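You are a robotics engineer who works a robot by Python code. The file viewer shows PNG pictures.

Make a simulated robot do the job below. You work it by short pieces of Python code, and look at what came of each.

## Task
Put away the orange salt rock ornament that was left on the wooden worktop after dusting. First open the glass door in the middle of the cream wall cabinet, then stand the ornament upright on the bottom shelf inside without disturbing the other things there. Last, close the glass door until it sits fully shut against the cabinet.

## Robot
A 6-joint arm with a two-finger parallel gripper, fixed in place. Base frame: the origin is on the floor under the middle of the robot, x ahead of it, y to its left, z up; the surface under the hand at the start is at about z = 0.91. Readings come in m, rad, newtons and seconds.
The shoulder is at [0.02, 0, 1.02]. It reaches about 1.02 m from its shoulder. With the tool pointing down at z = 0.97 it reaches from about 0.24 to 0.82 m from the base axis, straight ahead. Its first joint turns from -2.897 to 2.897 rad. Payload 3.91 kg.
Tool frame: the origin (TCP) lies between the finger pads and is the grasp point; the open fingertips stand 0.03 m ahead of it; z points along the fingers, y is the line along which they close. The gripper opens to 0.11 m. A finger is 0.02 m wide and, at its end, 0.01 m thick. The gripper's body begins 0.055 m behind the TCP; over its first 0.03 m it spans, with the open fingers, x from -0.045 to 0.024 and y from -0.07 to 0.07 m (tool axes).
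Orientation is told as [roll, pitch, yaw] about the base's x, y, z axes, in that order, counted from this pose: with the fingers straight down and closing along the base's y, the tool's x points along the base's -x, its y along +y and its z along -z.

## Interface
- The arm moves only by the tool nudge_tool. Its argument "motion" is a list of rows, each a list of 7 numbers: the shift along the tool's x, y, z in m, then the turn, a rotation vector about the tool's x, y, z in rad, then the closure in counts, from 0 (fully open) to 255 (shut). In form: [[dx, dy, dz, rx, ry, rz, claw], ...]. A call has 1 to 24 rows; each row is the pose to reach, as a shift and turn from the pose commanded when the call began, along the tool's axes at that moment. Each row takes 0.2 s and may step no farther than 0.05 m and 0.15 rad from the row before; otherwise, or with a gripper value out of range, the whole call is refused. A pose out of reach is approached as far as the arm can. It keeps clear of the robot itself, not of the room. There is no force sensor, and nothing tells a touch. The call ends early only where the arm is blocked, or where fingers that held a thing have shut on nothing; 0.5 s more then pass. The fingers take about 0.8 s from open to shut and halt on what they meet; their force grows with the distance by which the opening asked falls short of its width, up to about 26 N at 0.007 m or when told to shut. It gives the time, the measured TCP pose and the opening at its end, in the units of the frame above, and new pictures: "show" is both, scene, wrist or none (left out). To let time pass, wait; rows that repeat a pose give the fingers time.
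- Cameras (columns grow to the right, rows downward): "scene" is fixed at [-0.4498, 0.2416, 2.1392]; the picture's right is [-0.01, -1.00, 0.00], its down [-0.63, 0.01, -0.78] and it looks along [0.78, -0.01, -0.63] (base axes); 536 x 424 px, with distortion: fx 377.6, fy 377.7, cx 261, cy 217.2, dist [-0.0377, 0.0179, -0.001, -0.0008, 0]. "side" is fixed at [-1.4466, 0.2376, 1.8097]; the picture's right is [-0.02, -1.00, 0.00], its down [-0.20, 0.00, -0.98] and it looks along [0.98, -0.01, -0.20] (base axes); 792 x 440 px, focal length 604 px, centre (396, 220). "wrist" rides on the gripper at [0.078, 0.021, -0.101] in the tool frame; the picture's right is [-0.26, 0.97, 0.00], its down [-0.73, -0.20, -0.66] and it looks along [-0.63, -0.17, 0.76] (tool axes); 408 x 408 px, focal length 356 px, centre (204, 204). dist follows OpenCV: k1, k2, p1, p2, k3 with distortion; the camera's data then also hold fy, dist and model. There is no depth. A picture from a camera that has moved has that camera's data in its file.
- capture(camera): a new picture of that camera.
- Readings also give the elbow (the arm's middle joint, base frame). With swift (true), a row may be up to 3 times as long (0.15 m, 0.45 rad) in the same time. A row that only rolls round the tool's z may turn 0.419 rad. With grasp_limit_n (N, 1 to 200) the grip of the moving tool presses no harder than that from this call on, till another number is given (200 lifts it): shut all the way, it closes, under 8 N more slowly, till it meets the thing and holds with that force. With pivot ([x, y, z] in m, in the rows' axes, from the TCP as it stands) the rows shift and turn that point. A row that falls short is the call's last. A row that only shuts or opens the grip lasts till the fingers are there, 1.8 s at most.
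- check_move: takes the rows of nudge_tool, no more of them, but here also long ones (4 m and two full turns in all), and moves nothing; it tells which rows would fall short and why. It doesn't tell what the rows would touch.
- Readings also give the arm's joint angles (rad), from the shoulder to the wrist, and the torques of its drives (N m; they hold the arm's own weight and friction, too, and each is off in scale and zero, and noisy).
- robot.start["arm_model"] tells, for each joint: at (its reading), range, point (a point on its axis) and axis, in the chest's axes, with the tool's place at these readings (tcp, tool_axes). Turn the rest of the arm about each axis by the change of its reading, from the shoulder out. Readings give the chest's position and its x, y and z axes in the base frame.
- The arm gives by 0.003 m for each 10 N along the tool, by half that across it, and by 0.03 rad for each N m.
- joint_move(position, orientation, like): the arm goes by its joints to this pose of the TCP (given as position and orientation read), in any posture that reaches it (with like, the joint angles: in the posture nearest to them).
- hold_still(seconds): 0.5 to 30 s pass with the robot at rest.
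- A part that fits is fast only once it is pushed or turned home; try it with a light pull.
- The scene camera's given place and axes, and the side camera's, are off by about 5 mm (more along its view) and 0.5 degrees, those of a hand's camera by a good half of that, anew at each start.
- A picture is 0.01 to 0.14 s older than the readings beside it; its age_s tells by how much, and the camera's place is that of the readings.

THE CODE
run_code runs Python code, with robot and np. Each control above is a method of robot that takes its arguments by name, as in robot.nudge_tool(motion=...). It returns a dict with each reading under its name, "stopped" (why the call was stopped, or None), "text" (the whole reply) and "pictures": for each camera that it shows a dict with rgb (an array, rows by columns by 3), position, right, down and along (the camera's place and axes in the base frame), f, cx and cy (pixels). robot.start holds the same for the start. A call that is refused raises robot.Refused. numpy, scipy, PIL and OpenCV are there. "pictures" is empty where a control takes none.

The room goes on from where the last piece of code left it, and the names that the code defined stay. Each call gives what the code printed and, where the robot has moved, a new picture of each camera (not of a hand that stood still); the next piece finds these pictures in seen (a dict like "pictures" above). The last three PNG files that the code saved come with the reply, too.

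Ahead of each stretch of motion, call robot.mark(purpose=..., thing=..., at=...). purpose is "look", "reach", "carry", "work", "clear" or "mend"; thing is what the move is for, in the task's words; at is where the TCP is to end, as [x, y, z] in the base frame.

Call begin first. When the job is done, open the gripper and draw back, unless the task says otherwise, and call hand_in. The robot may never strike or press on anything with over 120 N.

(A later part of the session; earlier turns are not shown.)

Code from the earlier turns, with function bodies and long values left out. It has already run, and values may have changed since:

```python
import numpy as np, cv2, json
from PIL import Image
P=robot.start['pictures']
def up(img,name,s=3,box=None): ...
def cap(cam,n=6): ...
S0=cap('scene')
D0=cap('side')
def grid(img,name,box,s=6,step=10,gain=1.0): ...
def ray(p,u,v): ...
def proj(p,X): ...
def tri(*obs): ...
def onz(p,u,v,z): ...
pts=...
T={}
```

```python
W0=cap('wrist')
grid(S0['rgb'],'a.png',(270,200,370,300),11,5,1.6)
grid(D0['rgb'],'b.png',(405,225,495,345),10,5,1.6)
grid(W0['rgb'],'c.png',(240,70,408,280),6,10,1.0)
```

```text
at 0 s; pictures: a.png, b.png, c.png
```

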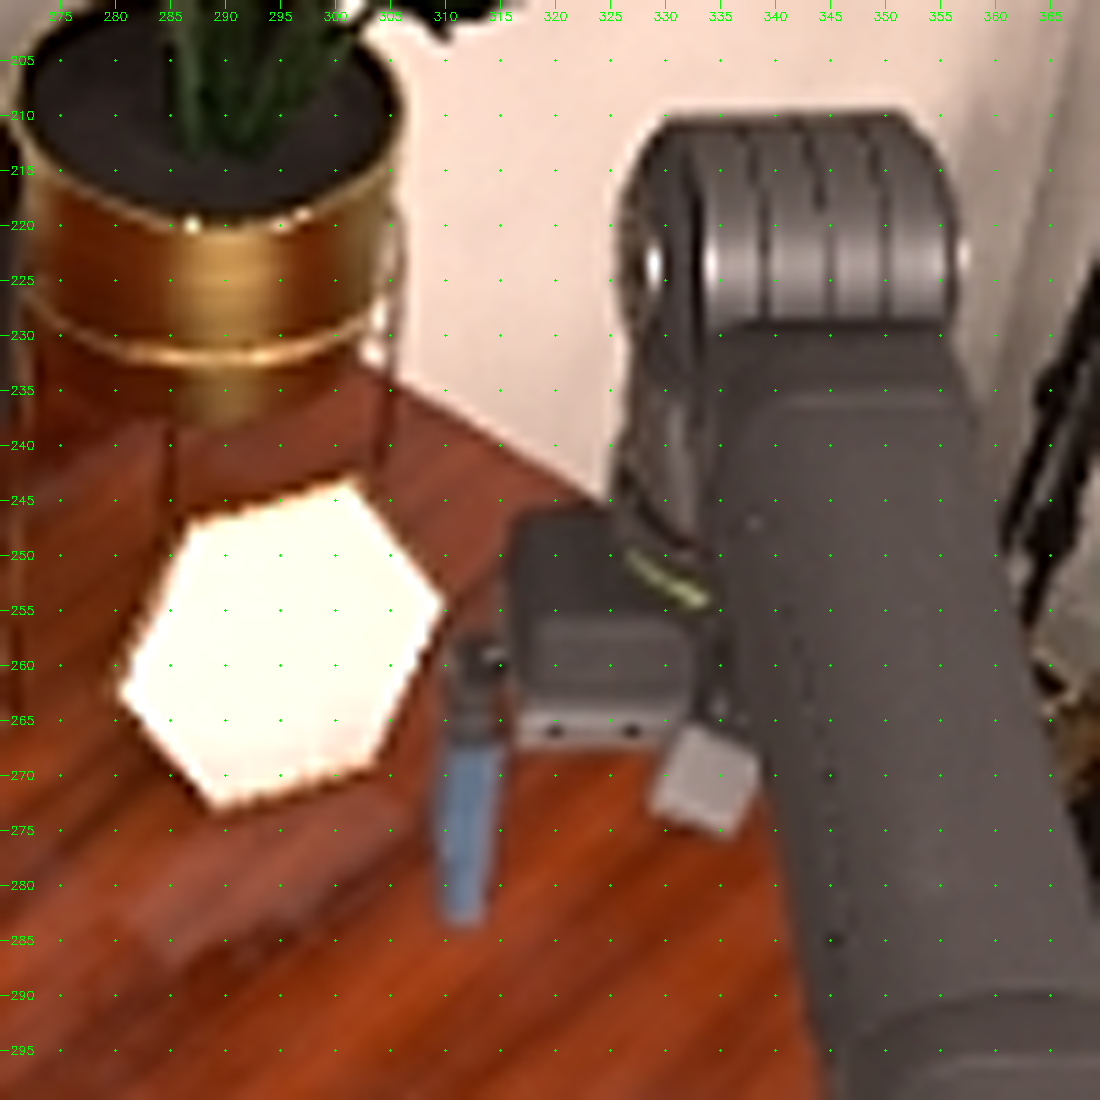

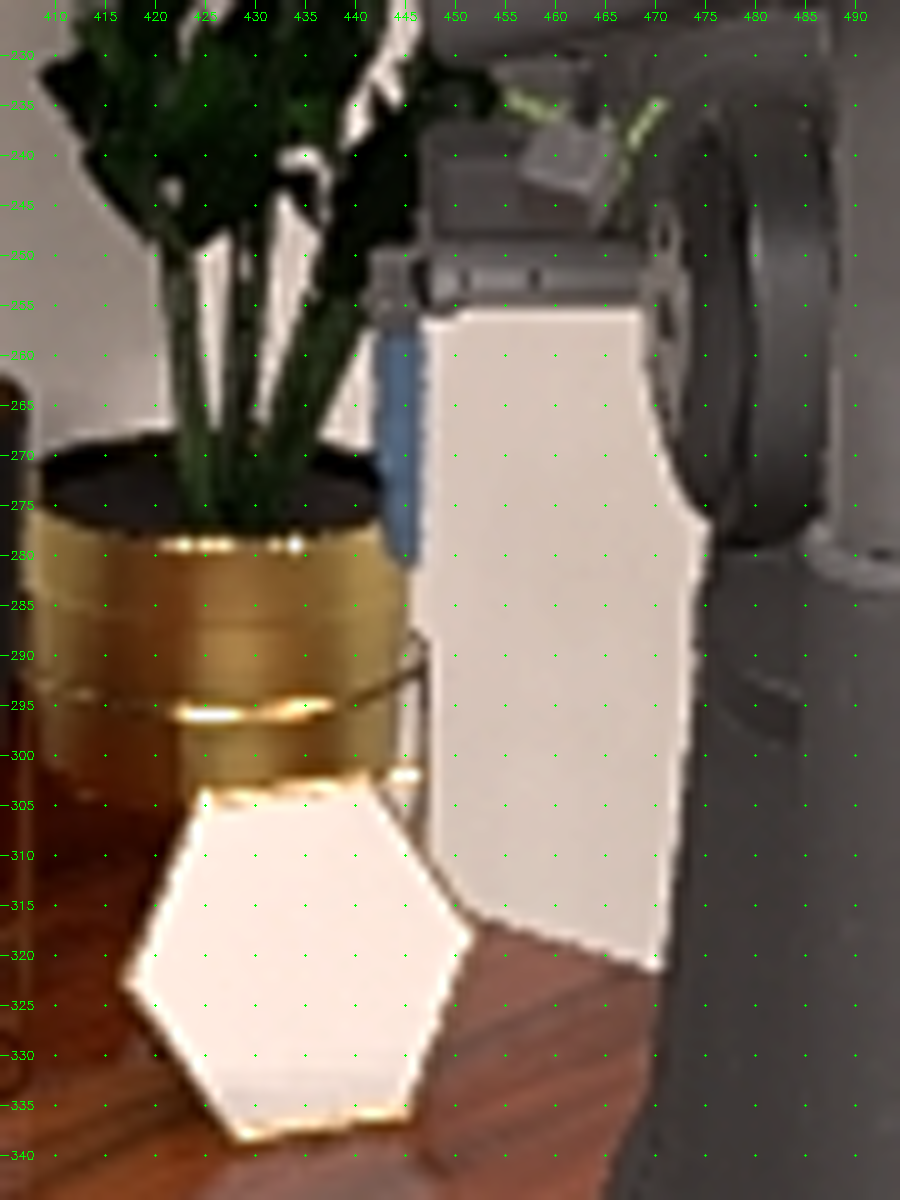

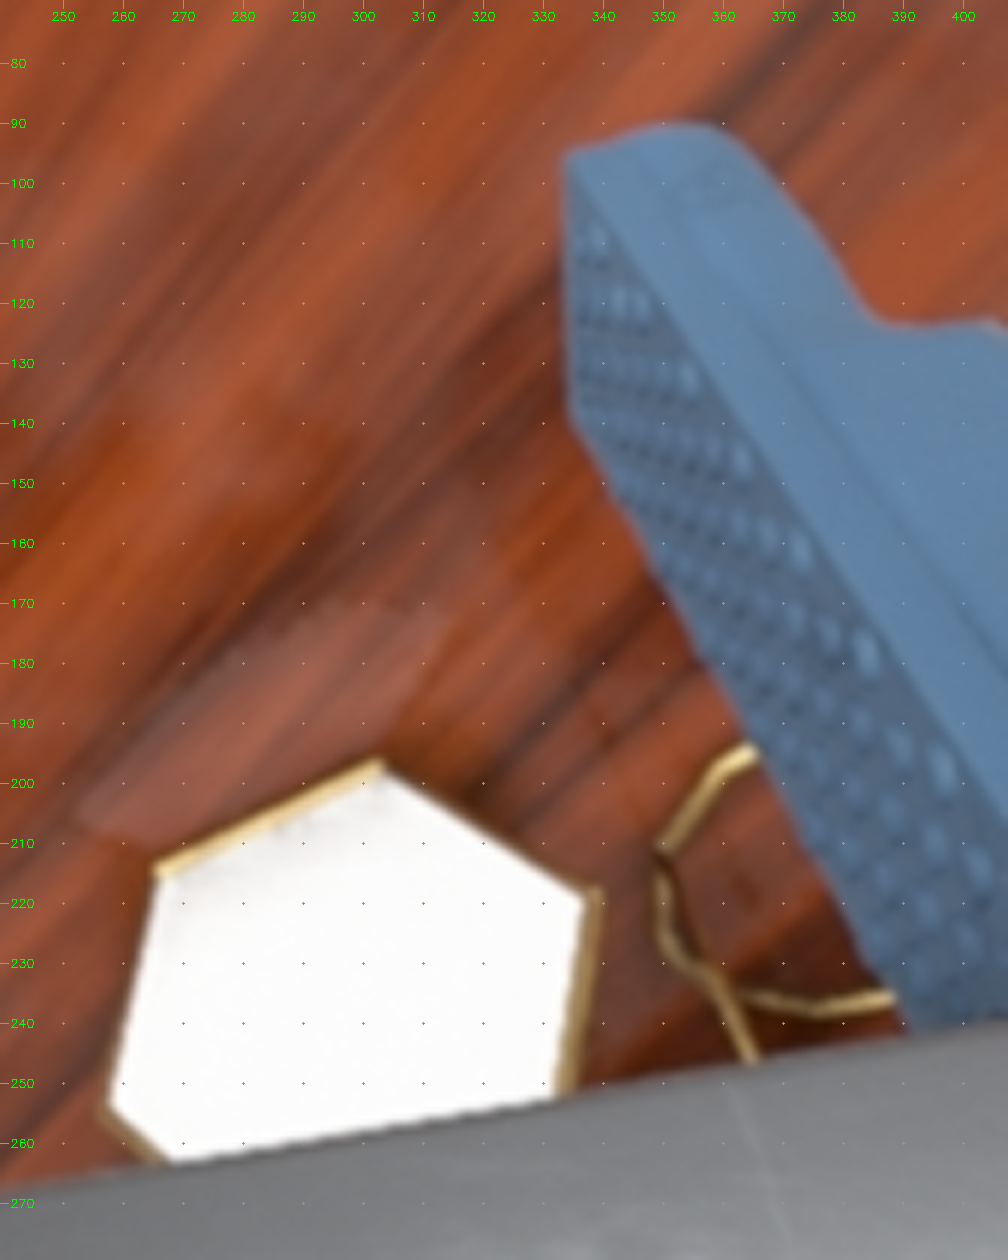

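```python
from scipy.optimize import least_squares
from scipy.spatial.transform import Rotation as Rot
R0=np.diag([-1.,1,-1])
def o2R(o): return Rot.from_euler('xyz',o).as_matrix()@R0
def R2o(R): return Rot.from_matrix(R@R0.T).as_euler('xyz')
p0=np.array(robot.start['position']); Rs=o2R(robot.start['orientation'])
tip=p0+Rs@np.array([0.008,0.060,0.03])
print('tip',proj(S0,tip),proj(D0,tip))
print('wrist tips',proj(W0,p0+Rs@np.array([0.01,0.055,0.03])),proj(W0,p0+Rs@np.array([-0.01,0.055,0.03])),proj(W0,p0+Rs@np.array([0.01,-0.055,0.03])),proj(W0,p0+Rs@np.array([-0.01,-0.055,0.03])))
print('wc',proj(S0,[0.3271,0.0091,1.4814]))
def adj(p,x,local=True):
    q=dict(p); B=np.stack([p['right'],p['down'],p['along']],1)
    B2=B@Rot.from_rotvec(x[3:6]).as_matrix()
    q['position']=np.array(p['position'])+B@x[:3]; q['right'],q['down'],q['along']=B2.T
    return q
def cabf(psi):
    n=np.array([np.cos(psi),np.sin(psi),0]); u=np.array([np.sin(psi),-np.cos(psi),0]); return u,n
free={'hex1':[('S',289.3,273),('D',428.5,338.7),('W',302.7,196.8)],
'hex2':[('S',303.3,268.8),('D',445.3,336.3),('W',265.5,214)],
'hex3':[('S',280.2,262.3),('D',417.2,322.5),('W',337.5,219)],
'hex4':[('S',310,254.3),('D',452,318),('W',256.8,254.5)],
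'hex5':[('S',287,247.2),('D',424.6,303.6)],'hex6':[('S',301.5,243.2),('D',441.3,302)],
'bottletop':[('S',210.5,108),('D',353.5,116.5)],
'tint1':[('S',150.5,57),('D',318.5,55.3)],'tint2':[('S',129.3,48.5),('D',301.7,55.7)],'peel':[('S',229.3,44.3),('D',371.3,65)]}
def model(z):
    psi,n0,uL,uR,zb,fw,zw,hn,hl,hr,hz,pl,pr,ru,rz1,rz2=z
    u,n=cabf(psi); C=lambda a,b,c:a*u+b*n+np.array([0,0,c])
    return {'doorBL':C(uL,n0,zb),'doorBR':C(uR,n0,zb),'winBL':C(uL+fw,n0,zw),'winBR':C(uR-fw,n0,zw),'hL':C(hl,hn,hz),'hR':C(hr,hn,hz),'postL':C(pl,n0,hz),'postR':C(pr,n0,hz),'rpostb':C(ru,n0,rz1),'rpostt':C(ru,n0,rz2)}
def linedist(p,A,B,uv):
    o,d=ray(p,*uv); nn=np.cross(A-o,B-o); nn/=np.linalg.norm(nn); return nn@d*p['f']
def res(x):
    cams={'S':adj(S0,x[0:6]),'D':adj(D0,x[6:12]),'W':adj(W0,x[12:18])}
    r=list(x[0:6]/np.array([.004,.004,.007,.007,.007,.007]))+list(x[6:12]/np.array([.004,.004,.007,.007,.007,.007]))+list(x[12:18]/np.array([.002,.002,.003,.004,.004,.004]))
    M=model(x[18:34])
    for k,X in M.items():
        s=0.8 if 'post' in k else 0.5
        r+=list((proj(cams['S'],X)-pts[k][0])/s)+list((proj(cams['D'],X)-pts[k][1])/s)
    Z=np.array([0,0,1.])
    for c,k,uv in [('D','doorBL',(254.7,2)),('D','doorBR',(399,6)),('S','doorBR',(267.3,2)),('S','doorBL',(60,161.5)),('S','doorBL',(0.5,10)),('D','winBL',(278.3,2)),('S','winBL',(54.3,1))]:
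        r.append(linedist(cams[c],M[k],M[k]+Z,uv)/0.6)
    for i,(k,ob) in enumerate(free.items()):
        X=x[34+3*i:37+3*i]
        for c,a,b in ob: r+=list((proj(cams[c],X)-(a,b))/0.6)
    r+=list((proj(cams['S'],tip)-(311.5,283.7))/0.6)+list((proj(cams['D'],tip)-(445.2,281.2))/0.6)
    r.append((x[36]-0.912)/0.005)
    r.append((x[36]-x[39])/0.001)
    return np.array(r)
cm={'S':S0,'D':D0,'W':W0}
x0=np.r_[np.zeros(18),[0.80,0.485,-0.315,0.203,1.578,0.07,1.645,0.45,-0.24,0.115,1.61,-0.21,0.09,0.25,1.64,1.95],np.concatenate([tri(*[(cm[c],a,b) for c,a,b in ob])[0] for ob in free.values()])]
sol=least_squares(res,x0,x_scale=0.01,diff_step=None); x=sol.x
sd=np.sqrt(np.diag(np.linalg.inv(sol.jac.T@sol.jac)))
print(sol.cost,len(sol.fun)); print(x[:18].reshape(3,6))
for nme,a,b in zip('psi,n0,uL,uR,zb,fw,zw,hn,hl,hr,hz,pl,pr,ru,rz1,rz2'.split(','),x[18:34],sd[18:34]): print(nme,round(a,4),round(b,4))
print(x[34:].reshape(-1,3)); print(np.round(sol.fun,1))
xS,xD,xW=x[0:6],x[6:12],x[12:18]; cabz=x[18:34].copy()
```

```text
tip [313.7438 286.1999] [442.4748 282.9192]
wrist tips [336.2708  94.1895] [337.3181 137.8663] [ 79.106  155.6832] [ 99.2976 189.9241]
wc [343.0472 226.3555]
16.538200192125835 119
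[[ 0.0033 -0.0014  0.0064 -0.0088  0.0045  0.0007]
 [-0.0025 -0.0004 -0.0043 -0.0027 -0.0034 -0.0011]
 [ 0.0015 -0.0003  0.0001  0.001   0.0036 -0.0003]]
psi 0.7813 0.0051
n0 0.4791 0.0032
uL -0.3259 0.0028
uR 0.1794 0.0043
zb 1.574 0.0023
fw 0.0708 0.0008
zw 1.6383 0.0023
hn 0.4447 0.0033
hl -0.2453 0.0029
hr 0.0987 0.0041
hz 1.6037 0.0023
pl -0.2215 0.0032
pr 0.0745 0.0043
ru 0.2348 0.005
rz1 1.6338 0.0029
rz2 1.9488 0.0029
[[ 0.6685  0.0945  0.9119]
 [ 0.692   0.028   0.9118]
 [ 0.6721  0.1353  0.9746]
 [ 0.7256 -0.      0.9714]
 [ 0.6976  0.1075  1.0397]
 [ 0.7251  0.043   1.0359]
 [ 0.491   0.3519  1.7382]
 [ 0.321   0.4391  1.9155]
 [ 0.3743  0.4937  1.9174]
 [ 0.483   0.2947  1.8961]]
[ 0.8 -0.4  0.9 -1.3  0.6  0.1 -0.6 -0.1 -0.6 -0.4 -0.5 -0.2  0.7 -0.2
  0.   0.2  0.9 -0.1 -0.4  1.4 -0.1 -1.3 -0.6  0.7 -0.8 -0.5  0.2 -0.8
  0.7 -0.   1.8  0.6  1.4  0.2  0.6 -0.4 -1.   0.7  0.3  0.4 -0.1  0.3
 -0.7 -1.1  0.2  0.1 -0.6 -0.9  0.1  0.2 -0.7 -0.4  0.5  0.4 -0.4 -0.2
  0.6  0.3  0.6  0.6  1.   1.1 -0.8 -0.2 -0.5 -0.5  0.2 -0.5  0.  -0.4
  0.1  0.7  0.2  0.2 -0.2  0.4  0.  -0.2  0.4  0.3  0.1  0.1  0.2  0.6
 -0.8  0.3  0.   0.3 -0.4 -0.1  0.   0.1 -0.   0.1 -0.  -0.1  0.  -0.1
 -0.   0.1  0.   0.2  0.  -0.2 -0.1  0.   0.  -0.1 -0.   0.2  0.  -0.3
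 -0.  -0.5 -0.3 -0.1  0.2 -0.   0.1]
at 0 s; pictures: none, as the robot has not moved
```

```python
SC=adj(S0,xS); DC=adj(D0,xD)
psi=cabz[0]; U,N=cabf(psi); Z=np.array([0,0,1.])
def C(a,b,c): return a*U+b*N+c*Z
def toC(X): X=np.array(X); return np.array([X@U,X@N,X@Z])
print('orn top',tri((SC,245,355),(DC,378,365.3)))
print('orn mid',tri((SC,247.2,364),(DC,379.2,381)))
fb=onz(SC,247.3,381.2,0.91); fb2=onz(DC,379.3,404.3,0.91); print('front base',fb,fb2)
print('width',21.5/377.6*np.dot(np.array([.215,.267,.97])-SC['position'],SC['along']), 24.5/604*np.dot(np.array([.215,.267,.97])-DC['position'],DC['along']))
print('bottle',toC(x[34+18:37+18]))
for z in (1.585,1.59,1.595): print(z,'bottle front',toC(onz(SC,214.5,162.3,z)),onz(SC,214.5,162.3,z),'corner',toC(onz(SC,192,131,z)))
print('jar',toC(onz(SC,139.7,173.3,1.672)),proj(DC,onz(SC,139.7,173.3,1.672)),np.linalg.norm(onz(SC,117.6,176,1.672)-onz(SC,162,171,1.672)))
print('tint',toC(x[34+21:37+21]))
print('counter edge',[toC(onz(SC,a/3,b/3,0.91)) for a,b in [(810,1250),(1050,1000)]])
print('basket',[toC(onz(SC,a/3,b/3,0.91)) for a,b in [(455,1085),(676,917)]], toC(tri((SC,447/3,1052/3),(DC,645/2.4,890/2.4))[0]))
print('books',toC(tri((SC,225/3,1207/3),(DC,460/2.4,937/2.4))[0]))
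am=robot.start['arm_model']; idx=[0,1,3,4,5,6]
qa=np.array(am['at'])[idx]; PT=np.array(am['point'])[idx]+[0,0,1.0203]; AX=np.array(am['axis'])[idx]; AX/=np.linalg.norm(AX,axis=1)[:,None]; RG=np.array(am['range'])[idx]
tcp0=np.array(am['tcp'])+[0,0,1.0203]; RT0=Rot.from_matrix(np.array(am['tool_axes']).T).as_matrix()
def rod(a,t):
    K=np.array([[0,-a[2],a[1]],[a[2],0,-a[0]],[-a[1],a[0],0]]); return np.eye(3)+np.sin(t)*K+(1-np.cos(t))*K@K
def fk(q,full=False):
    R=np.eye(3);t=np.zeros(3);ps=[];ax=[]
    for i in range(6):
        ps.append(R@PT[i]+t); ax.append(R@AX[i])
        Ri=rod(AX[i],q[i]-qa[i]); t=t+R@(PT[i]-Ri@PT[i]); R=R@Ri
    if full: return R@tcp0+t,R@RT0,np.array(ps),np.array(ax)
    return R@tcp0+t,R@RT0
def ik(p,R,q0,it=60):
    q=np.array(q0,float)
    for _ in range(it):
        pp,RR,ps,ax=fk(q,True)
        e=np.r_[p-pp,0.3*Rot.from_matrix(R@RR.T).as_rotvec()]
        if np.linalg.norm(e)<1e-5: break
        J=np.r_[np.cross(ax,pp-ps).T,0.3*ax.T]
        dq=J.T@np.linalg.solve(J@J.T+1e-5*np.eye(6),e); m=np.abs(dq).max()
        q=np.clip(q+dq*min(1,0.3/m),RG[:,0],RG[:,1])
    return q,np.linalg.norm(e)
def allik(p,R):
    out=[]; rng=np.random.default_rng(0)
    for i in range(40):
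        q,e=ik(p,R,rng.uniform(RG[:,0],RG[:,1]))
        if e<1e-3 and not any(np.abs(q-o).max()<0.05 for o in out): out.append(q)
    return out
q0=np.array(robot.start['joint angles'])[idx]
def mkR(z,x):
    z=np.array(z,float);z/=np.linalg.norm(z); x=np.array(x,float); x=x-z*(x@z); x/=np.linalg.norm(x); return np.stack([x,np.cross(z,x),z],1)
for el in (0,20,45,90):
  for sx in (1,-1):
    e=np.radians(el); R=mkR(N*np.cos(e)+Z*np.sin(e),sx*U)
    print(el,sx,[np.round(q,2) for q in allik(C(-0.073,0.4447,1.604)-0.012*R[:,2],R)])
```

```text
orn top (array([0.2164, 0.2748, 1.0204]), [0.0011, 0.0011])
orn mid (array([0.2119, 0.2701, 0.9721]), [0.0003, 0.0003])
front base [0.1843 0.2705 0.91  ] [0.1873 0.27   0.91  ]
width 0.07104182111263595 0.07311735467273092
bottle [0.0959 0.5964 1.7382]
1.585 bottle front [0.0854 0.5854 1.585 ] [0.4758 0.3516 1.585 ] corner [0.1603 0.7852 1.585 ]
1.59 bottle front [0.0802 0.5788 1.59  ] [0.4675 0.3506 1.59  ] corner [0.1545 0.7767 1.59  ]
1.595 bottle front [0.0751 0.5722 1.595 ] [0.4591 0.3496 1.595 ] corner [0.1487 0.7683 1.595 ]
jar [-0.1541  0.5547  1.672 ] [297.7991 142.7704] 0.09833963005748877
tint [-0.0858  0.5371  1.9155]
counter edge [array([-0.0935,  0.187 ,  0.91  ]), array([0.3358, 0.179 , 0.91  ])]
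basket [array([-0.2481,  0.612 ,  0.91  ]), array([0.0952, 0.6095, 0.91  ])] [-0.2474  0.6091  0.9836]
books [-0.5026  0.5953  1.019 ]
0 1 [array([-1.17, -0.23,  1.26, -0.67,  0.66, -1.02]), array([-1.17, -0.23,  1.26,  2.48, -0.66,  2.13]), array([ 1.97, -0.99,  1.26,  2.74,  1.82, -1.68]), array([ 1.97, -0.99,  1.26, -0.4 , -1.82,  1.47])]
0 -1 [array([-1.17, -0.23,  1.26, -0.67,  0.66,  2.13]), array([-1.17, -0.23,  1.26,  2.48, -0.66, -1.01]), array([ 1.97, -0.99,  1.26, -0.4 , -1.82, -1.68]), array([ 1.97, -0.99,  1.26,  2.74,  1.82,  1.47])]
20 1 [array([-1.15, -0.27,  1.48, -1.6 ,  0.34, -0.1 ]), array([ 1.99, -1.16,  1.48,  2.8 ,  1.52, -1.68]), array([ 1.99, -1.16,  1.48, -0.34, -1.52,  1.46])]
20 -1 [array([-1.15, -0.27,  1.48,  1.54, -0.34, -0.1 ]), array([ 1.99, -1.16,  1.48, -0.34, -1.52, -1.68]), array([ 1.99, -1.16,  1.48,  2.8 ,  1.52,  1.46])]
45 1 [array([-1.09, -0.19,  1.63, -2.81,  0.7 ,  1.09]), array([ 2.06, -1.38,  1.63, -0.25, -1.02,  1.48]), array([-1.09, -0.19,  1.63,  0.33, -0.7 , -2.05])]
45 -1 [array([-1.09, -0.19,  1.63,  0.33, -0.7 ,  1.09]), array([-1.09, -0.19,  1.63, -2.81,  0.7 , -2.05]), array([ 2.06, -1.38,  1.63, -0.25, -1.02, -1.66])]
90 1 [array([-0.98,  0.17,  1.46, -0.  , -1.63, -1.77])]
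90 -1 [array([-0.98,  0.17,  1.46, -0.  , -1.63,  1.37])]
at 0 s; pictures: none, as the robot has not moved
```

```python
WC=adj(W0,xW)
def toolpt(p,u,v,xx,P,R):
    o,d=ray(p,u,v); o=R.T@(o-P); d=R.T@d; return o+d*(xx-o[0])/d[0]
for uv in [(333.5,95),(357,90),(363,93),(385,122),(402,122),(407,125),(69,159),(50,164),(31,201),(14,211),(0,236)]:
    print(uv,toolpt(WC,*uv,0.01,p0,Rs))
orn=np.array([0.214,0.271,0.972]); print(toC(orn))
def dirC(az,el): # az: 0 along N, + towards U (right)
    a,e=np.radians([az,el]); return (N*np.cos(a)+U*np.sin(a))*np.cos(e)+Z*np.sin(e)
for az in (-100,-80,-60,-45,45,60,80):
    R=mkR(dirC(az,-12),Z); print('pick',az,[np.round(q,2) for q in allik(orn,R)])
for az in (-15,-10,10,15):
    R=mkR(dirC(az,-12),Z); print('place',az,[np.round(q,2) for q in allik(C(-0.015,0.575,1.665),R)])
grid(W0['rgb'],'a.png',(0,140,130,320),7,10,1.0)
print(tri((S0,989/3,498/3),(D0,1085/2.4,555/2.4)), tri((SC,923/3,405/3),(DC,1055/2.4,460/2.4)))
```

```text
(333.5, 95) [0.01   0.0559 0.03  ]
(357, 90) [0.01   0.0645 0.0295]
(363, 93) [0.01   0.0656 0.0261]
(385, 122) [0.01   0.0653 0.0037]
(402, 122) [0.01   0.0697 0.0016]
(407, 125) [ 0.01    0.0703 -0.0006]
(69, 159) [ 0.01   -0.0573  0.029 ]
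(50, 164) [ 0.01   -0.0664  0.0286]
(31, 201) [ 0.01   -0.0654  0.0031]
(14, 211) [ 0.01   -0.071  -0.0011]
(0, 236) [ 0.01   -0.0705 -0.0144]
[-0.0417  0.3428  0.972 ]
pick -100 [array([-0.41,  0.62,  2.01,  0.99,  1.64,  0.43]), array([-0.41,  0.62,  2.01, -2.15, -1.64, -2.71])]
pick -80 [array([-0.33,  0.55,  2.18,  1.24,  1.49,  0.39]), array([-0.33,  0.55,  2.18, -1.9 , -1.49, -2.75])]
pick -60 [array([-0.3 ,  0.48,  2.36,  1.55,  1.36,  0.3 ]), array([-0.31,  0.48,  2.36, -1.59, -1.36, -2.84])]
pick -45 [array([-0.35,  0.44,  2.49,  1.88,  1.29,  0.2 ]), array([-0.35,  0.44,  2.49, -1.26, -1.29, -2.94])]
pick 45 [array([-1.59,  0.5 ,  2.32, -1.48,  1.38, -0.33]), array([-1.59,  0.5 ,  2.32,  1.66, -1.38,  2.81])]
pick 60 [array([-1.57,  0.55,  2.19,  1.89, -1.48,  2.75]), array([-1.57,  0.55,  2.19, -1.25,  1.48, -0.39])]
pick 80 [array([-1.49,  0.62,  2.01, -1.  ,  1.63, -0.43]), array([-1.49,  0.62,  2.01,  2.14, -1.63,  2.71])]
place -15 [array([-0.72,  0.25,  0.5 ,  0.36,  1.07,  2.89]), array([-0.72,  0.25,  0.5 , -2.78, -1.07, -0.25]), array([ 2.42, -0.74,  0.5 ,  0.32, -1.56, -0.07])]
place -10 [array([-0.77,  0.23,  0.52,  0.22,  1.04,  2.99]), array([ 2.38, -0.74,  0.52,  0.19, -1.56, -0.04])]
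place 10 [array([-0.96,  0.25,  0.5 , -0.39,  1.08, -2.87]), array([-0.96,  0.25,  0.5 ,  2.75, -1.08,  0.27]), array([ 2.19, -0.74,  0.5 , -0.34, -1.56,  0.08])]
place 15 [array([-1.  ,  0.27,  0.47, -0.52,  1.12, -2.79]), array([-1.  ,  0.27,  0.47,  2.62, -1.12,  0.35]), array([ 2.14, -0.73,  0.47, -0.47, -1.55,  0.12])]
(array([ 0.9905, -0.0568,  1.2637]), [0.0261, 0.0261]) (array([0.9519, 0.0294, 1.4238]), [0.0071, 0.0071])
at 0 s; pictures: a.png
```

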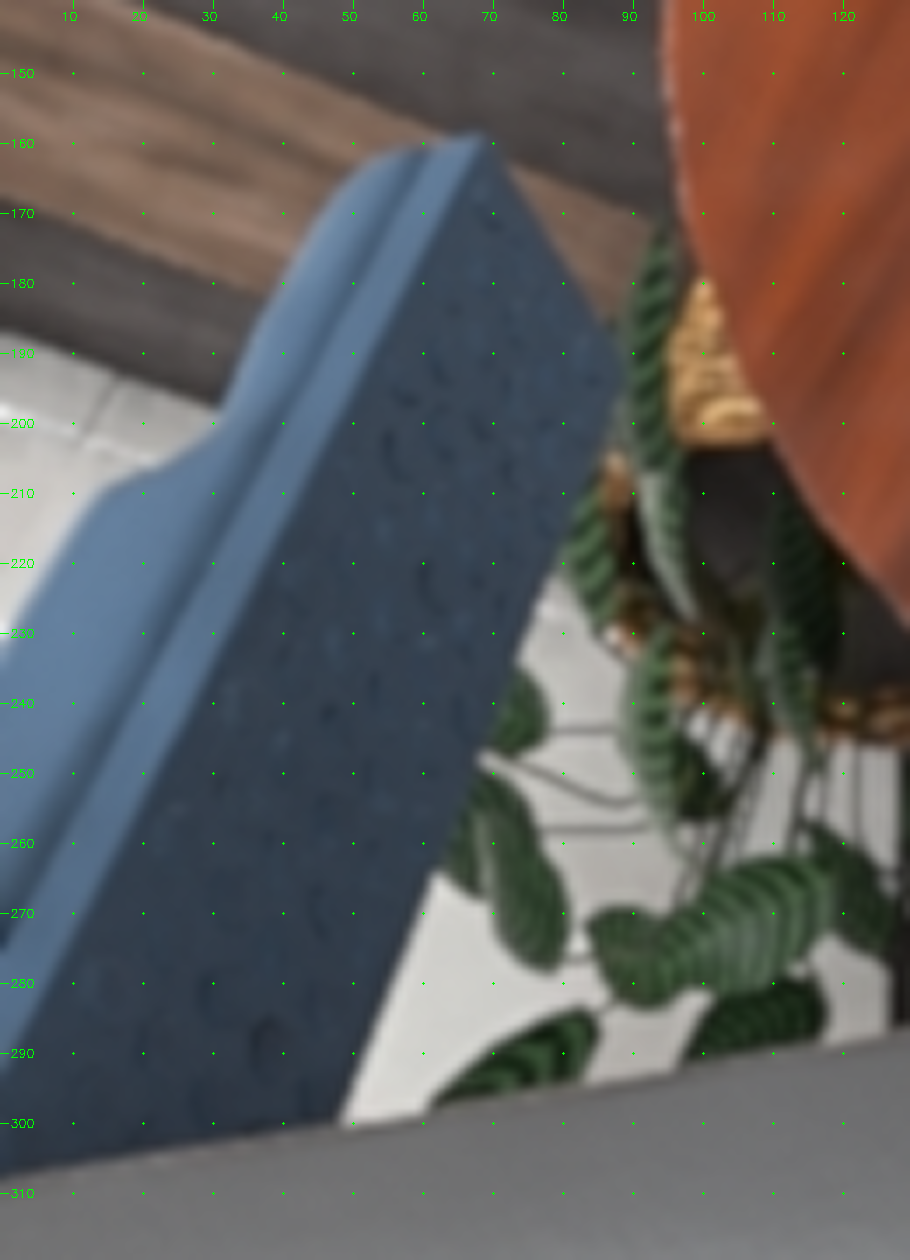

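```python
cmdP=(p0+tcp0)/2; cmdR=Rs.copy(); qcur=q0.copy(); claw=0.0
def gap2claw(g): return float(np.clip(255*(1-g/0.11),0,255))
def rows_of(path):
    return [[*map(float,cmdR.T@(P-cmdP)),*map(float,Rot.from_matrix(cmdR.T@R).as_rotvec()),float(round(c))] for P,R,c in path]
def ang(A,B): return np.linalg.norm(Rot.from_matrix(A.T@B).as_rotvec())
def steps(path):
    pp=[(cmdP,cmdR,0)]+list(path)
    return max(np.linalg.norm(a[0]-b[0]) for a,b in zip(pp,pp[1:])),max(ang(a[1],b[1]) for a,b in zip(pp,pp[1:]))
def resample(f,dl=0.045,da=0.145,ease=(0.5,),ease_out=(0.5,),M=400):
    ss=np.linspace(0,1,M); ps=[f(s) for s in ss]
    d=np.r_[0,np.cumsum([max(np.linalg.norm(a[0]-b[0])/dl,ang(a[1],b[1])/da,1e-9) for a,b in zip(ps,ps[1:])])]
    n=max(0,int(np.ceil(d[-1]-sum(ease)-sum(ease_out))))
    w=np.cumsum(list(ease)+[1]*n+list(ease_out)); w=w/w[-1]*d[-1]
    return [f(s) for s in np.interp(w,d,ss)]
LOG=[]
def go(path,**kw):
    global cmdP,cmdR,qcur,claw,last
    r=robot.nudge_tool(motion=rows_of(path),**kw); last=r
    cmdP,cmdR,claw=path[-1][0].copy(),path[-1][1].copy(),path[-1][2]
    qcur=np.array(r['joint angles'])[idx]; LOG.append(r)
    print('stopped:',r['stopped'],'| t',r['t'],'posC',toC(r['position']),'errC',toC(np.array(r['position'])-cmdP),'rotErrC',toC(Rot.from_matrix(o2R(r['orientation'])@cmdR.T).as_rotvec()),'gap',r['finger_gap'],'\n q',qcur,'tau',np.array(r['joint torques'])[idx])
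    if r['stopped']: print(r['text'])
    return r
def handpts(P,R,c):
    g=0.11*(1-c/255)/2
    L=[[sx*0.01,sy*(g+0.01),0.03] for sx in(-1,1) for sy in(-1,1)]+[[sx*0.01,sy*(g+0.015),0.0] for sx in(-1,1) for sy in(-1,1)]+[[xx,sy*0.07,zz] for xx in(-0.045,0.024) for sy in(-1,1) for zz in(-0.055,-0.11)]+[[0.10,yy,zz] for yy in (0,0.045) for zz in(-0.09,-0.125)]
    return P+np.array(L)@R.T
def show(path,q=None,every=1):
    q=qcur.copy() if q is None else q
    for i,(P,R,c) in enumerate(path):
        q,e=ik(P,R,q); h=handpts(P,R,c); ps=fk(q,True)[2]
        if i%every==0 or i==len(path)-1: print(i,np.round(toC(P),3),'q',np.round(q,2),'e%.3f'%e,'z %.3f-%.3f'%(h[:,2].min(),h[:,2].max()),'wrist',np.round(toC(ps[4]),2),'elb',np.round(toC(ps[2]),2),int(c))
    return q
uG=-0.05
Rg=mkR(dirC(0,80),U); Pg=C(uG,0.4447,1.6037)-0.012*Rg[:,2]
Ppre=Pg-0.09*Rg[:,2]
qpre,e=ik(Ppre,Rg,[-0.9,0.1,1.6,0,-1.5,-1.7]); print(qpre,e)
def f(s):
    P,R=fk(qa+(qpre-qa)*s); return P,R,gap2claw(0.11+(0.029-0.11)*min(1,s*1.5))
path=resample(f,da=0.148); print(len(path),steps(path)); show(path)
print(robot.check_move(motion=rows_of(path[:24]))['text'])
```

```text
[-0.9494  0.0869  1.7653  0.0292 -1.6799 -1.7333] 5.1997786780063784e-09
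26 (np.float64(0.03098907061967441), np.float64(0.14261266718796048))
0 [0.229 0.252 1.274] q [-0.05 -0.14  1.52  0.    1.71 -0.  ] e0.000 z 1.243-1.393 wrist [0.22 0.24 1.48] elb [-0.05 -0.05  1.43] 5
1 [0.237 0.279 1.27 ] q [-0.08 -0.13  1.53  0.    1.59 -0.06] e0.000 z 1.238-1.386 wrist [0.22 0.25 1.47] elb [-0.04 -0.05  1.43] 15
2 [0.244 0.306 1.268] q [-0.11 -0.13  1.54  0.    1.46 -0.13] e0.000 z 1.235-1.388 wrist [0.21 0.26 1.47] elb [-0.04 -0.05  1.43] 25
3 [0.249 0.333 1.269] q [-0.15 -0.12  1.55  0.    1.34 -0.19] e0.000 z 1.234-1.392 wrist [0.2  0.27 1.46] elb [-0.03 -0.05  1.43] 35
4 [0.251 0.36  1.272] q [-0.18 -0.11  1.56  0.    1.21 -0.25] e0.000 z 1.234-1.397 wrist [0.2  0.28 1.45] elb [-0.03 -0.05  1.43] 45
5 [0.252 0.387 1.276] q [-0.21 -0.1   1.57  0.01  1.09 -0.32] e0.000 z 1.237-1.404 wrist [0.19 0.29 1.45] elb [-0.02 -0.05  1.44] 55
6 [0.25  0.414 1.283] q [-0.25 -0.09  1.58  0.01  0.96 -0.38] e0.000 z 1.242-1.411 wrist [0.18 0.3  1.44] elb [-0.02 -0.04  1.44] 65
7 [0.246 0.439 1.292] q [-0.28 -0.08  1.58  0.01  0.84 -0.45] e0.000 z 1.250-1.419 wrist [0.18 0.31 1.43] elb [-0.02 -0.04  1.44] 76
8 [0.24  0.463 1.302] q [-0.31 -0.07  1.59  0.01  0.71 -0.51] e0.000 z 1.260-1.428 wrist [0.17 0.32 1.43] elb [-0.01 -0.04  1.44] 86
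9 [0.231 0.485 1.315] q [-0.35 -0.07  1.6   0.01  0.58 -0.58] e0.000 z 1.268-1.436 wrist [0.16 0.33 1.42] elb [-0.01 -0.04  1.44] 97
10 [0.22  0.505 1.328] q [-0.38 -0.06  1.61  0.01  0.45 -0.65] e0.000 z 1.268-1.445 wrist [0.15 0.33 1.41] elb [-0.01 -0.04  1.44] 107
11 [0.207 0.523 1.343] q [-0.42 -0.05  1.62  0.01  0.32 -0.71] e0.000 z 1.271-1.453 wrist [0.14 0.34 1.41] elb [-0.   -0.03  1.44] 118
12 [0.192 0.539 1.359] q [-0.45 -0.04  1.63  0.01  0.18 -0.78] e0.000 z 1.276-1.460 wrist [0.13 0.35 1.4 ] elb [-0.   -0.03  1.44] 129
13 [0.175 0.551 1.375] q [-0.49 -0.03  1.64  0.01  0.04 -0.85] e0.000 z 1.283-1.467 wrist [0.12 0.36 1.39] elb [ 0.   -0.03  1.44] 140
14 [0.156 0.56  1.392] q [-0.53 -0.02  1.65  0.02 -0.09 -0.92] e0.000 z 1.291-1.473 wrist [0.1  0.36 1.39] elb [ 0.   -0.02  1.44] 152
15 [0.136 0.565 1.41 ] q [-0.56 -0.01  1.66  0.02 -0.23 -0.99] e0.000 z 1.298-1.483 wrist [0.09 0.37 1.38] elb [ 0.01 -0.02  1.44] 163
16 [0.115 0.567 1.427] q [-0.6  -0.    1.67  0.02 -0.38 -1.07] e0.000 z 1.307-1.492 wrist [0.08 0.37 1.37] elb [ 0.01 -0.02  1.44] 175
17 [0.094 0.564 1.443] q [-0.64  0.01  1.68  0.02 -0.52 -1.14] e0.000 z 1.317-1.498 wrist [0.07 0.38 1.36] elb [ 0.01 -0.01  1.44] 187
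18 [0.072 0.558 1.458] q [-0.68  0.02  1.69  0.02 -0.67 -1.22] e0.000 z 1.327-1.501 wrist [0.05 0.38 1.36] elb [ 0.01 -0.01  1.44] 187
19 [0.05  0.547 1.472] q [-0.72  0.03  1.7   0.02 -0.82 -1.29] e0.000 z 1.338-1.512 wrist [0.04 0.39 1.35] elb [ 0.01 -0.    1.44] 187
20 [0.029 0.533 1.484] q [-0.76  0.04  1.71  0.02 -0.97 -1.37] e0.000 z 1.349-1.524 wrist [0.02 0.39 1.34] elb [0.01 0.   1.44] 187
21 [0.008 0.514 1.494] q [-0.8   0.05  1.73  0.02 -1.13 -1.45] e0.000 z 1.358-1.534 wrist [0.01 0.39 1.33] elb [0.01 0.   1.44] 187
22 [-0.011  0.493  1.501] q [-0.84  0.06  1.74  0.03 -1.28 -1.53] e0.000 z 1.365-1.539 wrist [-0.01  0.39  1.32] elb [0.01 0.01 1.44] 187
23 [-0.028  0.468  1.504] q [-0.89  0.07  1.75  0.03 -1.44 -1.61] e0.000 z 1.371-1.542 wrist [-0.03  0.39  1.31] elb [0.01 0.01 1.44] 187
24 [-0.043  0.441  1.505] q [-0.93  0.08  1.76  0.03 -1.6  -1.69] e0.000 z 1.373-1.540 wrist [-0.04  0.39  1.31] elb [0.01 0.02 1.44] 187
25 [-0.05   0.427  1.503] q [-0.95  0.09  1.77  0.03 -1.68 -1.73] e0.000 z 1.372-1.537 wrist [-0.05  0.39  1.3 ] elb [0.01 0.02 1.44] 187
every row is in reach
at 0 s; pictures: scene, wrist, side
```

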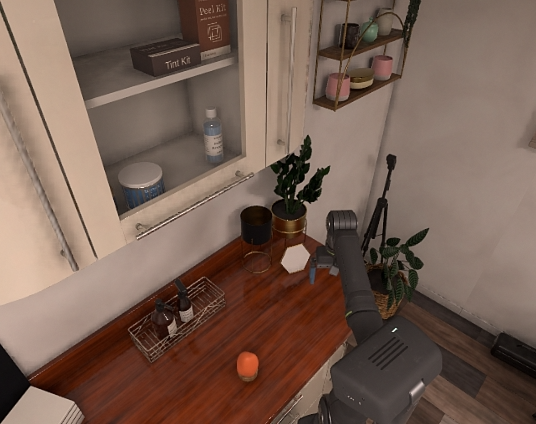

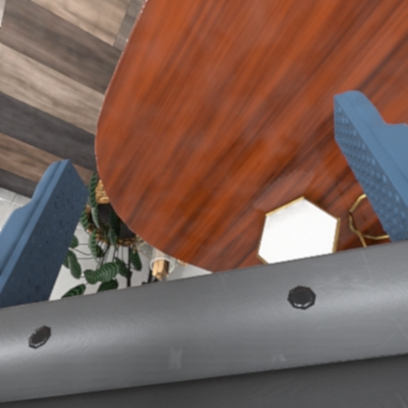

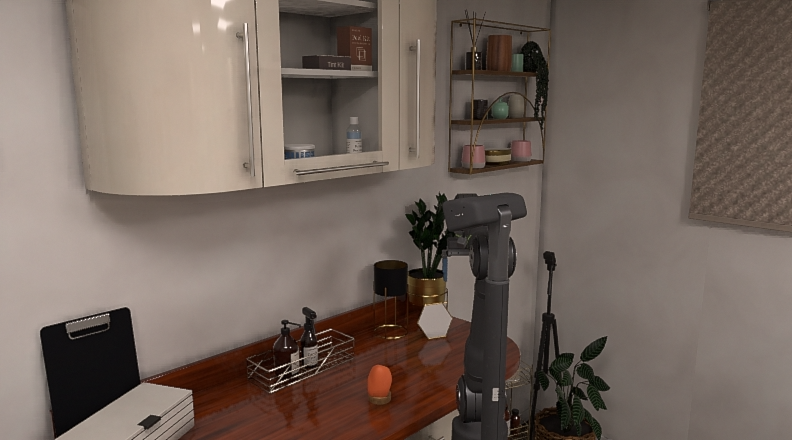

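```python
path=resample(f,da=0.1497,ease=(),ease_out=()); print(len(path),steps(path))
assert len(path)<=24
print(robot.check_move(motion=rows_of(path))['text'])
robot.mark(purpose='reach',thing='handle of the glass door',at=[float(v) for v in Pg])
r=go(path)
```

```text
24 (np.float64(0.032636265697193675), np.float64(0.14962188625153808))
every row is in reach
stopped: None | t 5.5 posC [-0.0518  0.4265  1.502 ] errC [-0.0018 -0.0005 -0.0012] rotErrC [-0.0051  0.     -0.0001] gap 0.0289 
 q [-0.955  0.086  1.77   0.031 -1.677 -1.738] tau [ 1.21 -9.33 -9.06 -0.18 -0.35  0.  ]
at 5 s; pictures: scene, wrist, side
```

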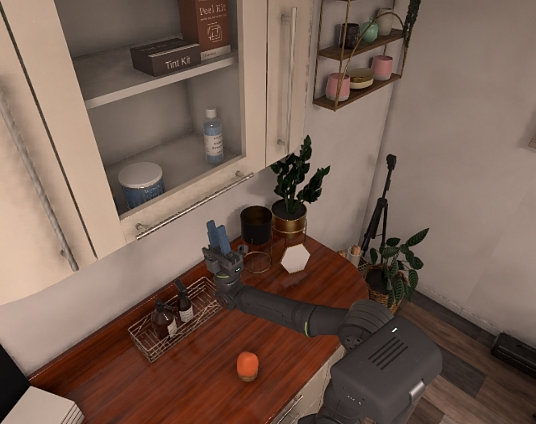

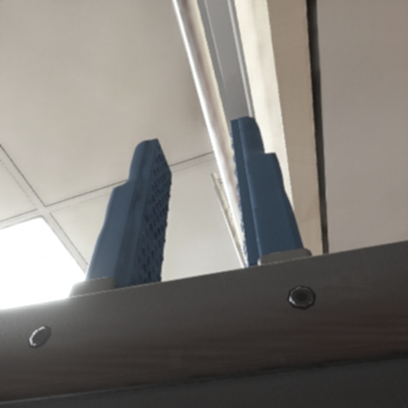

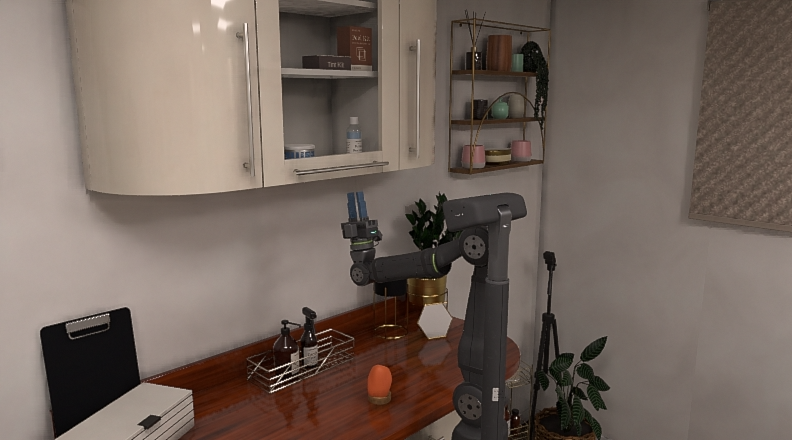

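```python
S1=cap('scene');D1=cap('side');W1=cap('wrist')
P1=np.array(last['position']);R1=o2R(last['orientation']); print(toC(fk(qcur)[0]),toC(P1),toC(W1['position']-R1@np.array([0.078,0.021,-0.101])))
print(R1.T@(W1['position']-P1), Rs.T@(W0['position']-p0))
def over(p,name,box,s,lines=(),points=(),step=10,gain=1.0):
    grid(p['rgb'],name,box,s,step,gain); im=np.array(Image.open(name))
    cv=lambda X:tuple(int(round(v)) for v in (proj(p,X)-box[:2]+0.5)*s)
    for A,B in lines:
        for t in np.linspace(0,1,40):
            X=A+(B-A)*t
            if (X-p['position'])@p['along']>0.02: cv2.circle(im,cv(X),1,(255,0,0),-1)
    for X in points: cv2.circle(im,cv(X),3,(255,255,0),1)
    Image.fromarray(im).save(name)
bar=(C(-0.2453,0.4447,1.6037),C(0.0987,0.4447,1.6037)); edge=(C(-0.326,0.4791,1.574),C(0.179,0.4791,1.574))
tips=[P1+R1@np.array([a*0.01,b*0.01445,0.03]) for a in(-1,1) for b in (-1,1)]
over(adj(W1,xW),'a.png',(110,0,350,280),5,[bar,edge],tips)
over(adj(S1,xS),'b.png',(180,180,260,280),11,[bar,edge],tips,5,1.3)
over(adj(D1,xD),'c.png',(320,155,400,245),11,[bar,edge],tips,5,1.3)
```

```text
[-0.052   0.4271  1.5016] [-0.0518  0.4265  1.502 ] [-0.0504  0.4264  1.5017]
[ 0.0794  0.021  -0.1013] [ 0.0797  0.0207 -0.1021]
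at 5 s; pictures: a.png, b.png, c.png
```

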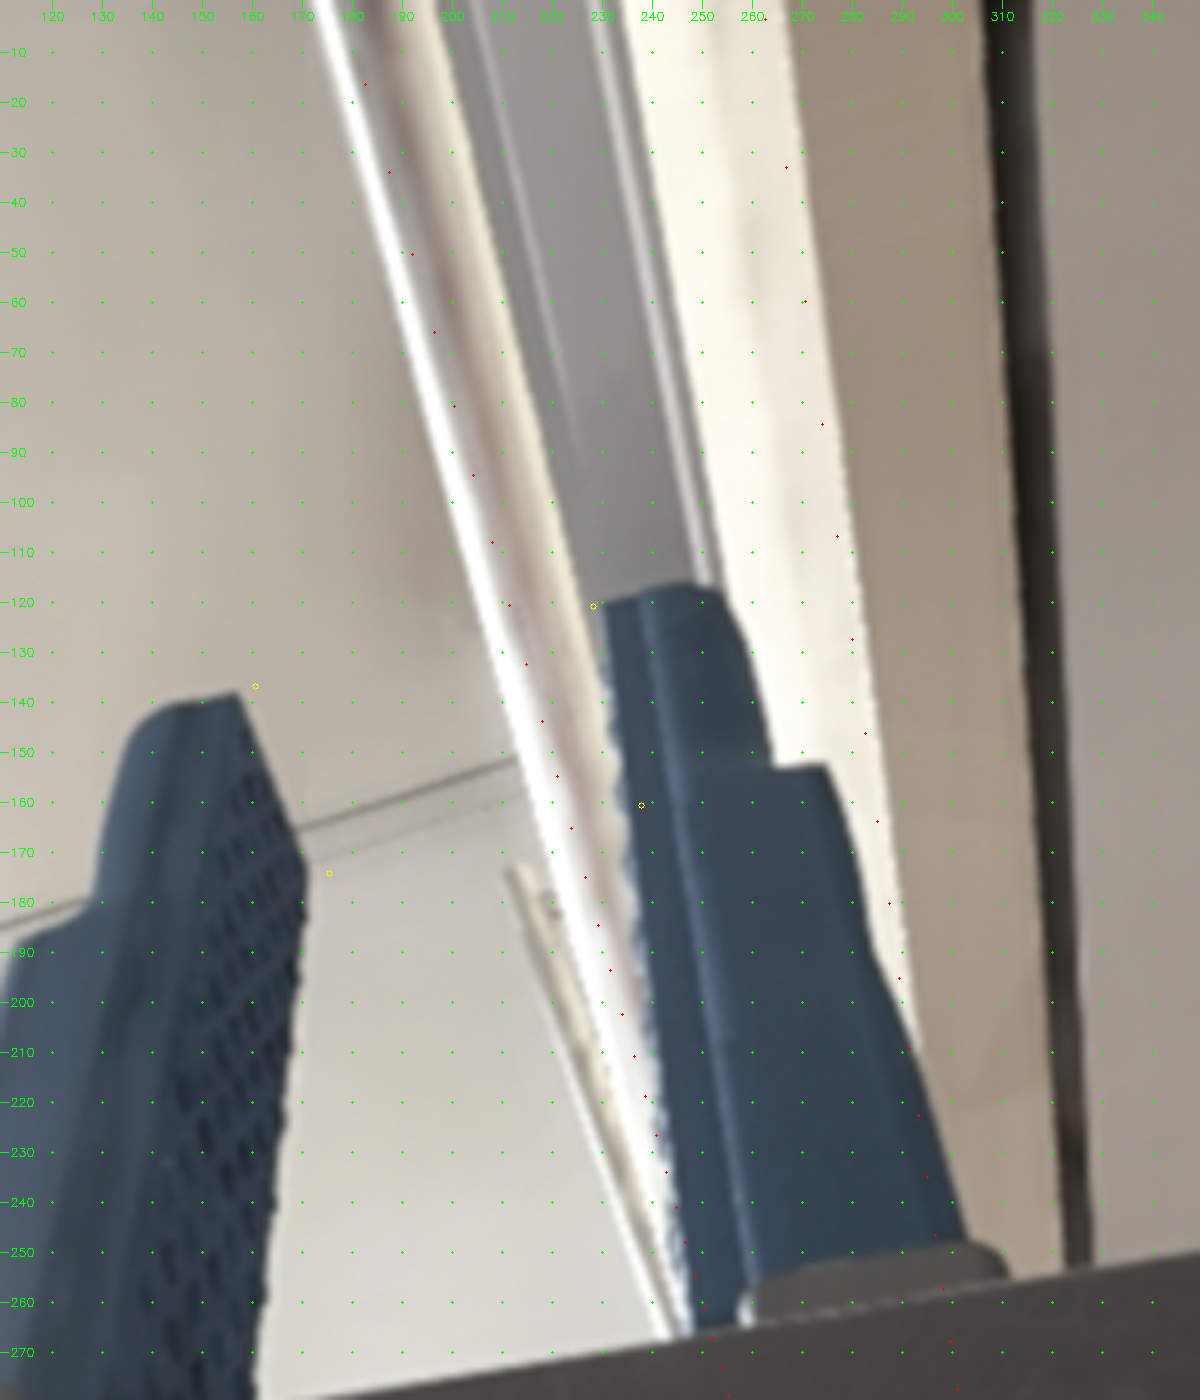

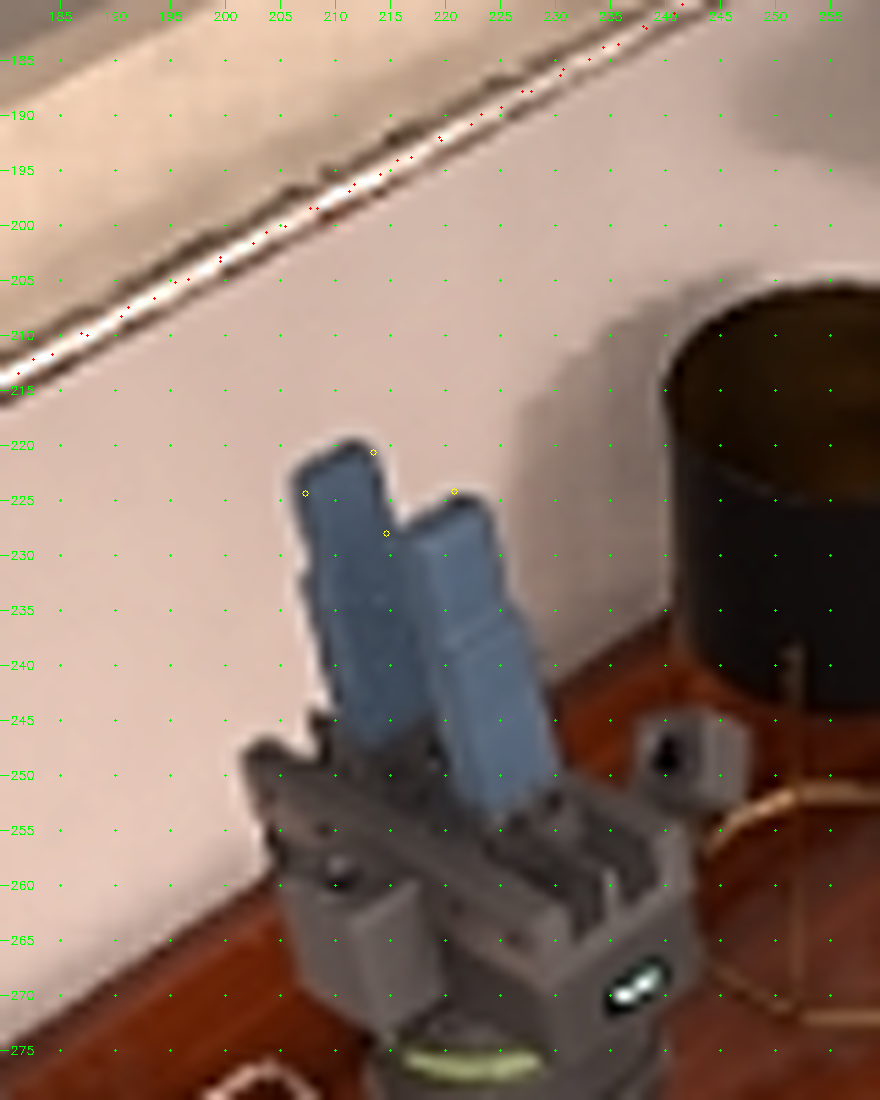

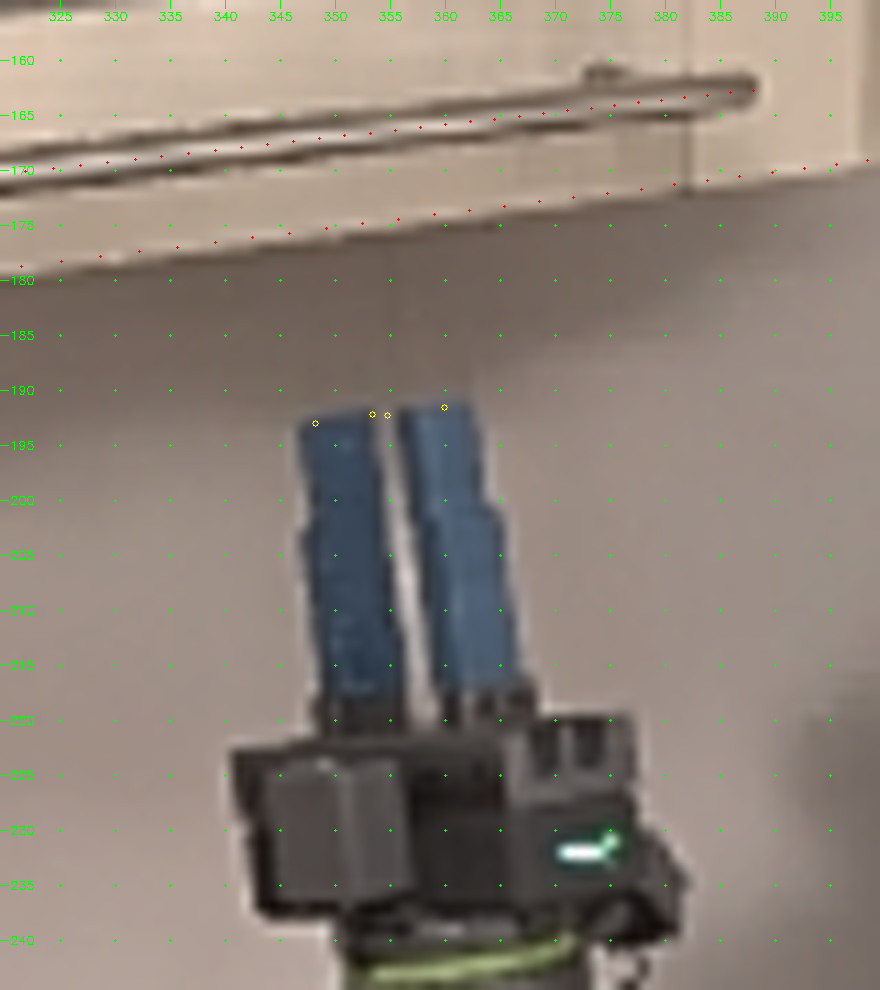

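```python
hn=0.4467; n0=0.4802
Pg=C(uG,hn,1.6045)-0.012*Rg[:,2]
A=cmdP.copy()
path=[(A+(Pg-A)*s,Rg,claw) for s in (0.25,0.55,0.8,0.95,1.0)]+[(Pg,Rg,255)]
r=go(path)
if 0.008<r['finger_gap']<0.017:
    Sg=cap('scene',3);Dg=cap('side',3);Wg=cap('wrist',3); rg=r
    E=Pg-0.025*N
    robot.mark(purpose='work',thing='glass door',at=[float(v) for v in E])
    r=go([(Pg-d*N,Rg,255) for d in (0.004,0.010,0.018,0.025)])
```

```text
stopped: None | t 7.5 posC [-0.0519  0.4451  1.5919] errC [-0.0019  0.0005 -0.0008] rotErrC [-0.0011  0.001   0.0009] gap 0.0124 
 q [-0.946  0.075  1.55   0.028 -1.45  -1.737] tau [  0.82 -12.14 -10.6    0.01  -0.66  -0.02]
stopped: None | t 8.7 posC [-0.0556  0.4197  1.592 ] errC [-0.0056  0.0001 -0.0007] rotErrC [-0.0051 -0.009  -0.0141] gap 0.0138 
 q [-0.962  0.019  1.604  0.028 -1.447 -1.768] tau [  4.75 -12.44 -11.33   2.19  -1.66   0.61]
at 9 s; pictures: scene, wrist, side
```

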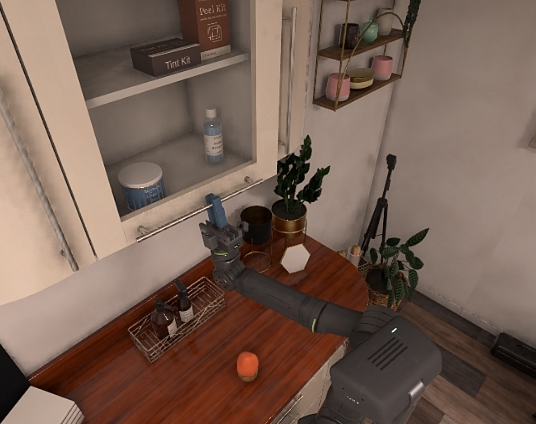

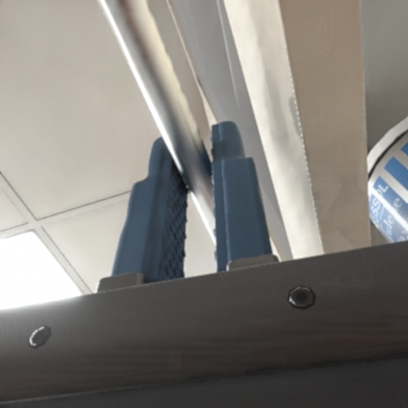

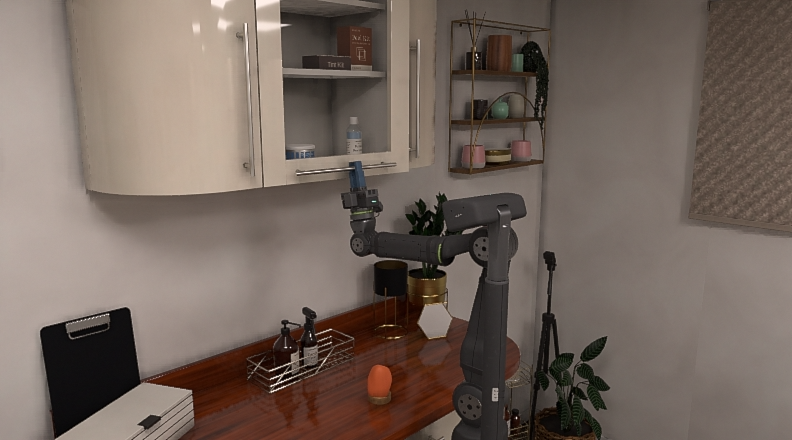

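```python
S2=cap('scene');D2=cap('side');W2=cap('wrist')
grid(S2['rgb'],'a.png',(60,130,300,290),7)
grid(D2['rgb'],'b.png',(230,100,440,210),8)
d=np.abs(S2['rgb'].astype(int)-S1['rgb'].astype(int)).sum(2)
up(np.clip(d*2,0,255).astype(np.uint8),'c.png',4,(0,0,320,300))
```

```text
at 9 s; pictures: a.png, b.png, c.png
```

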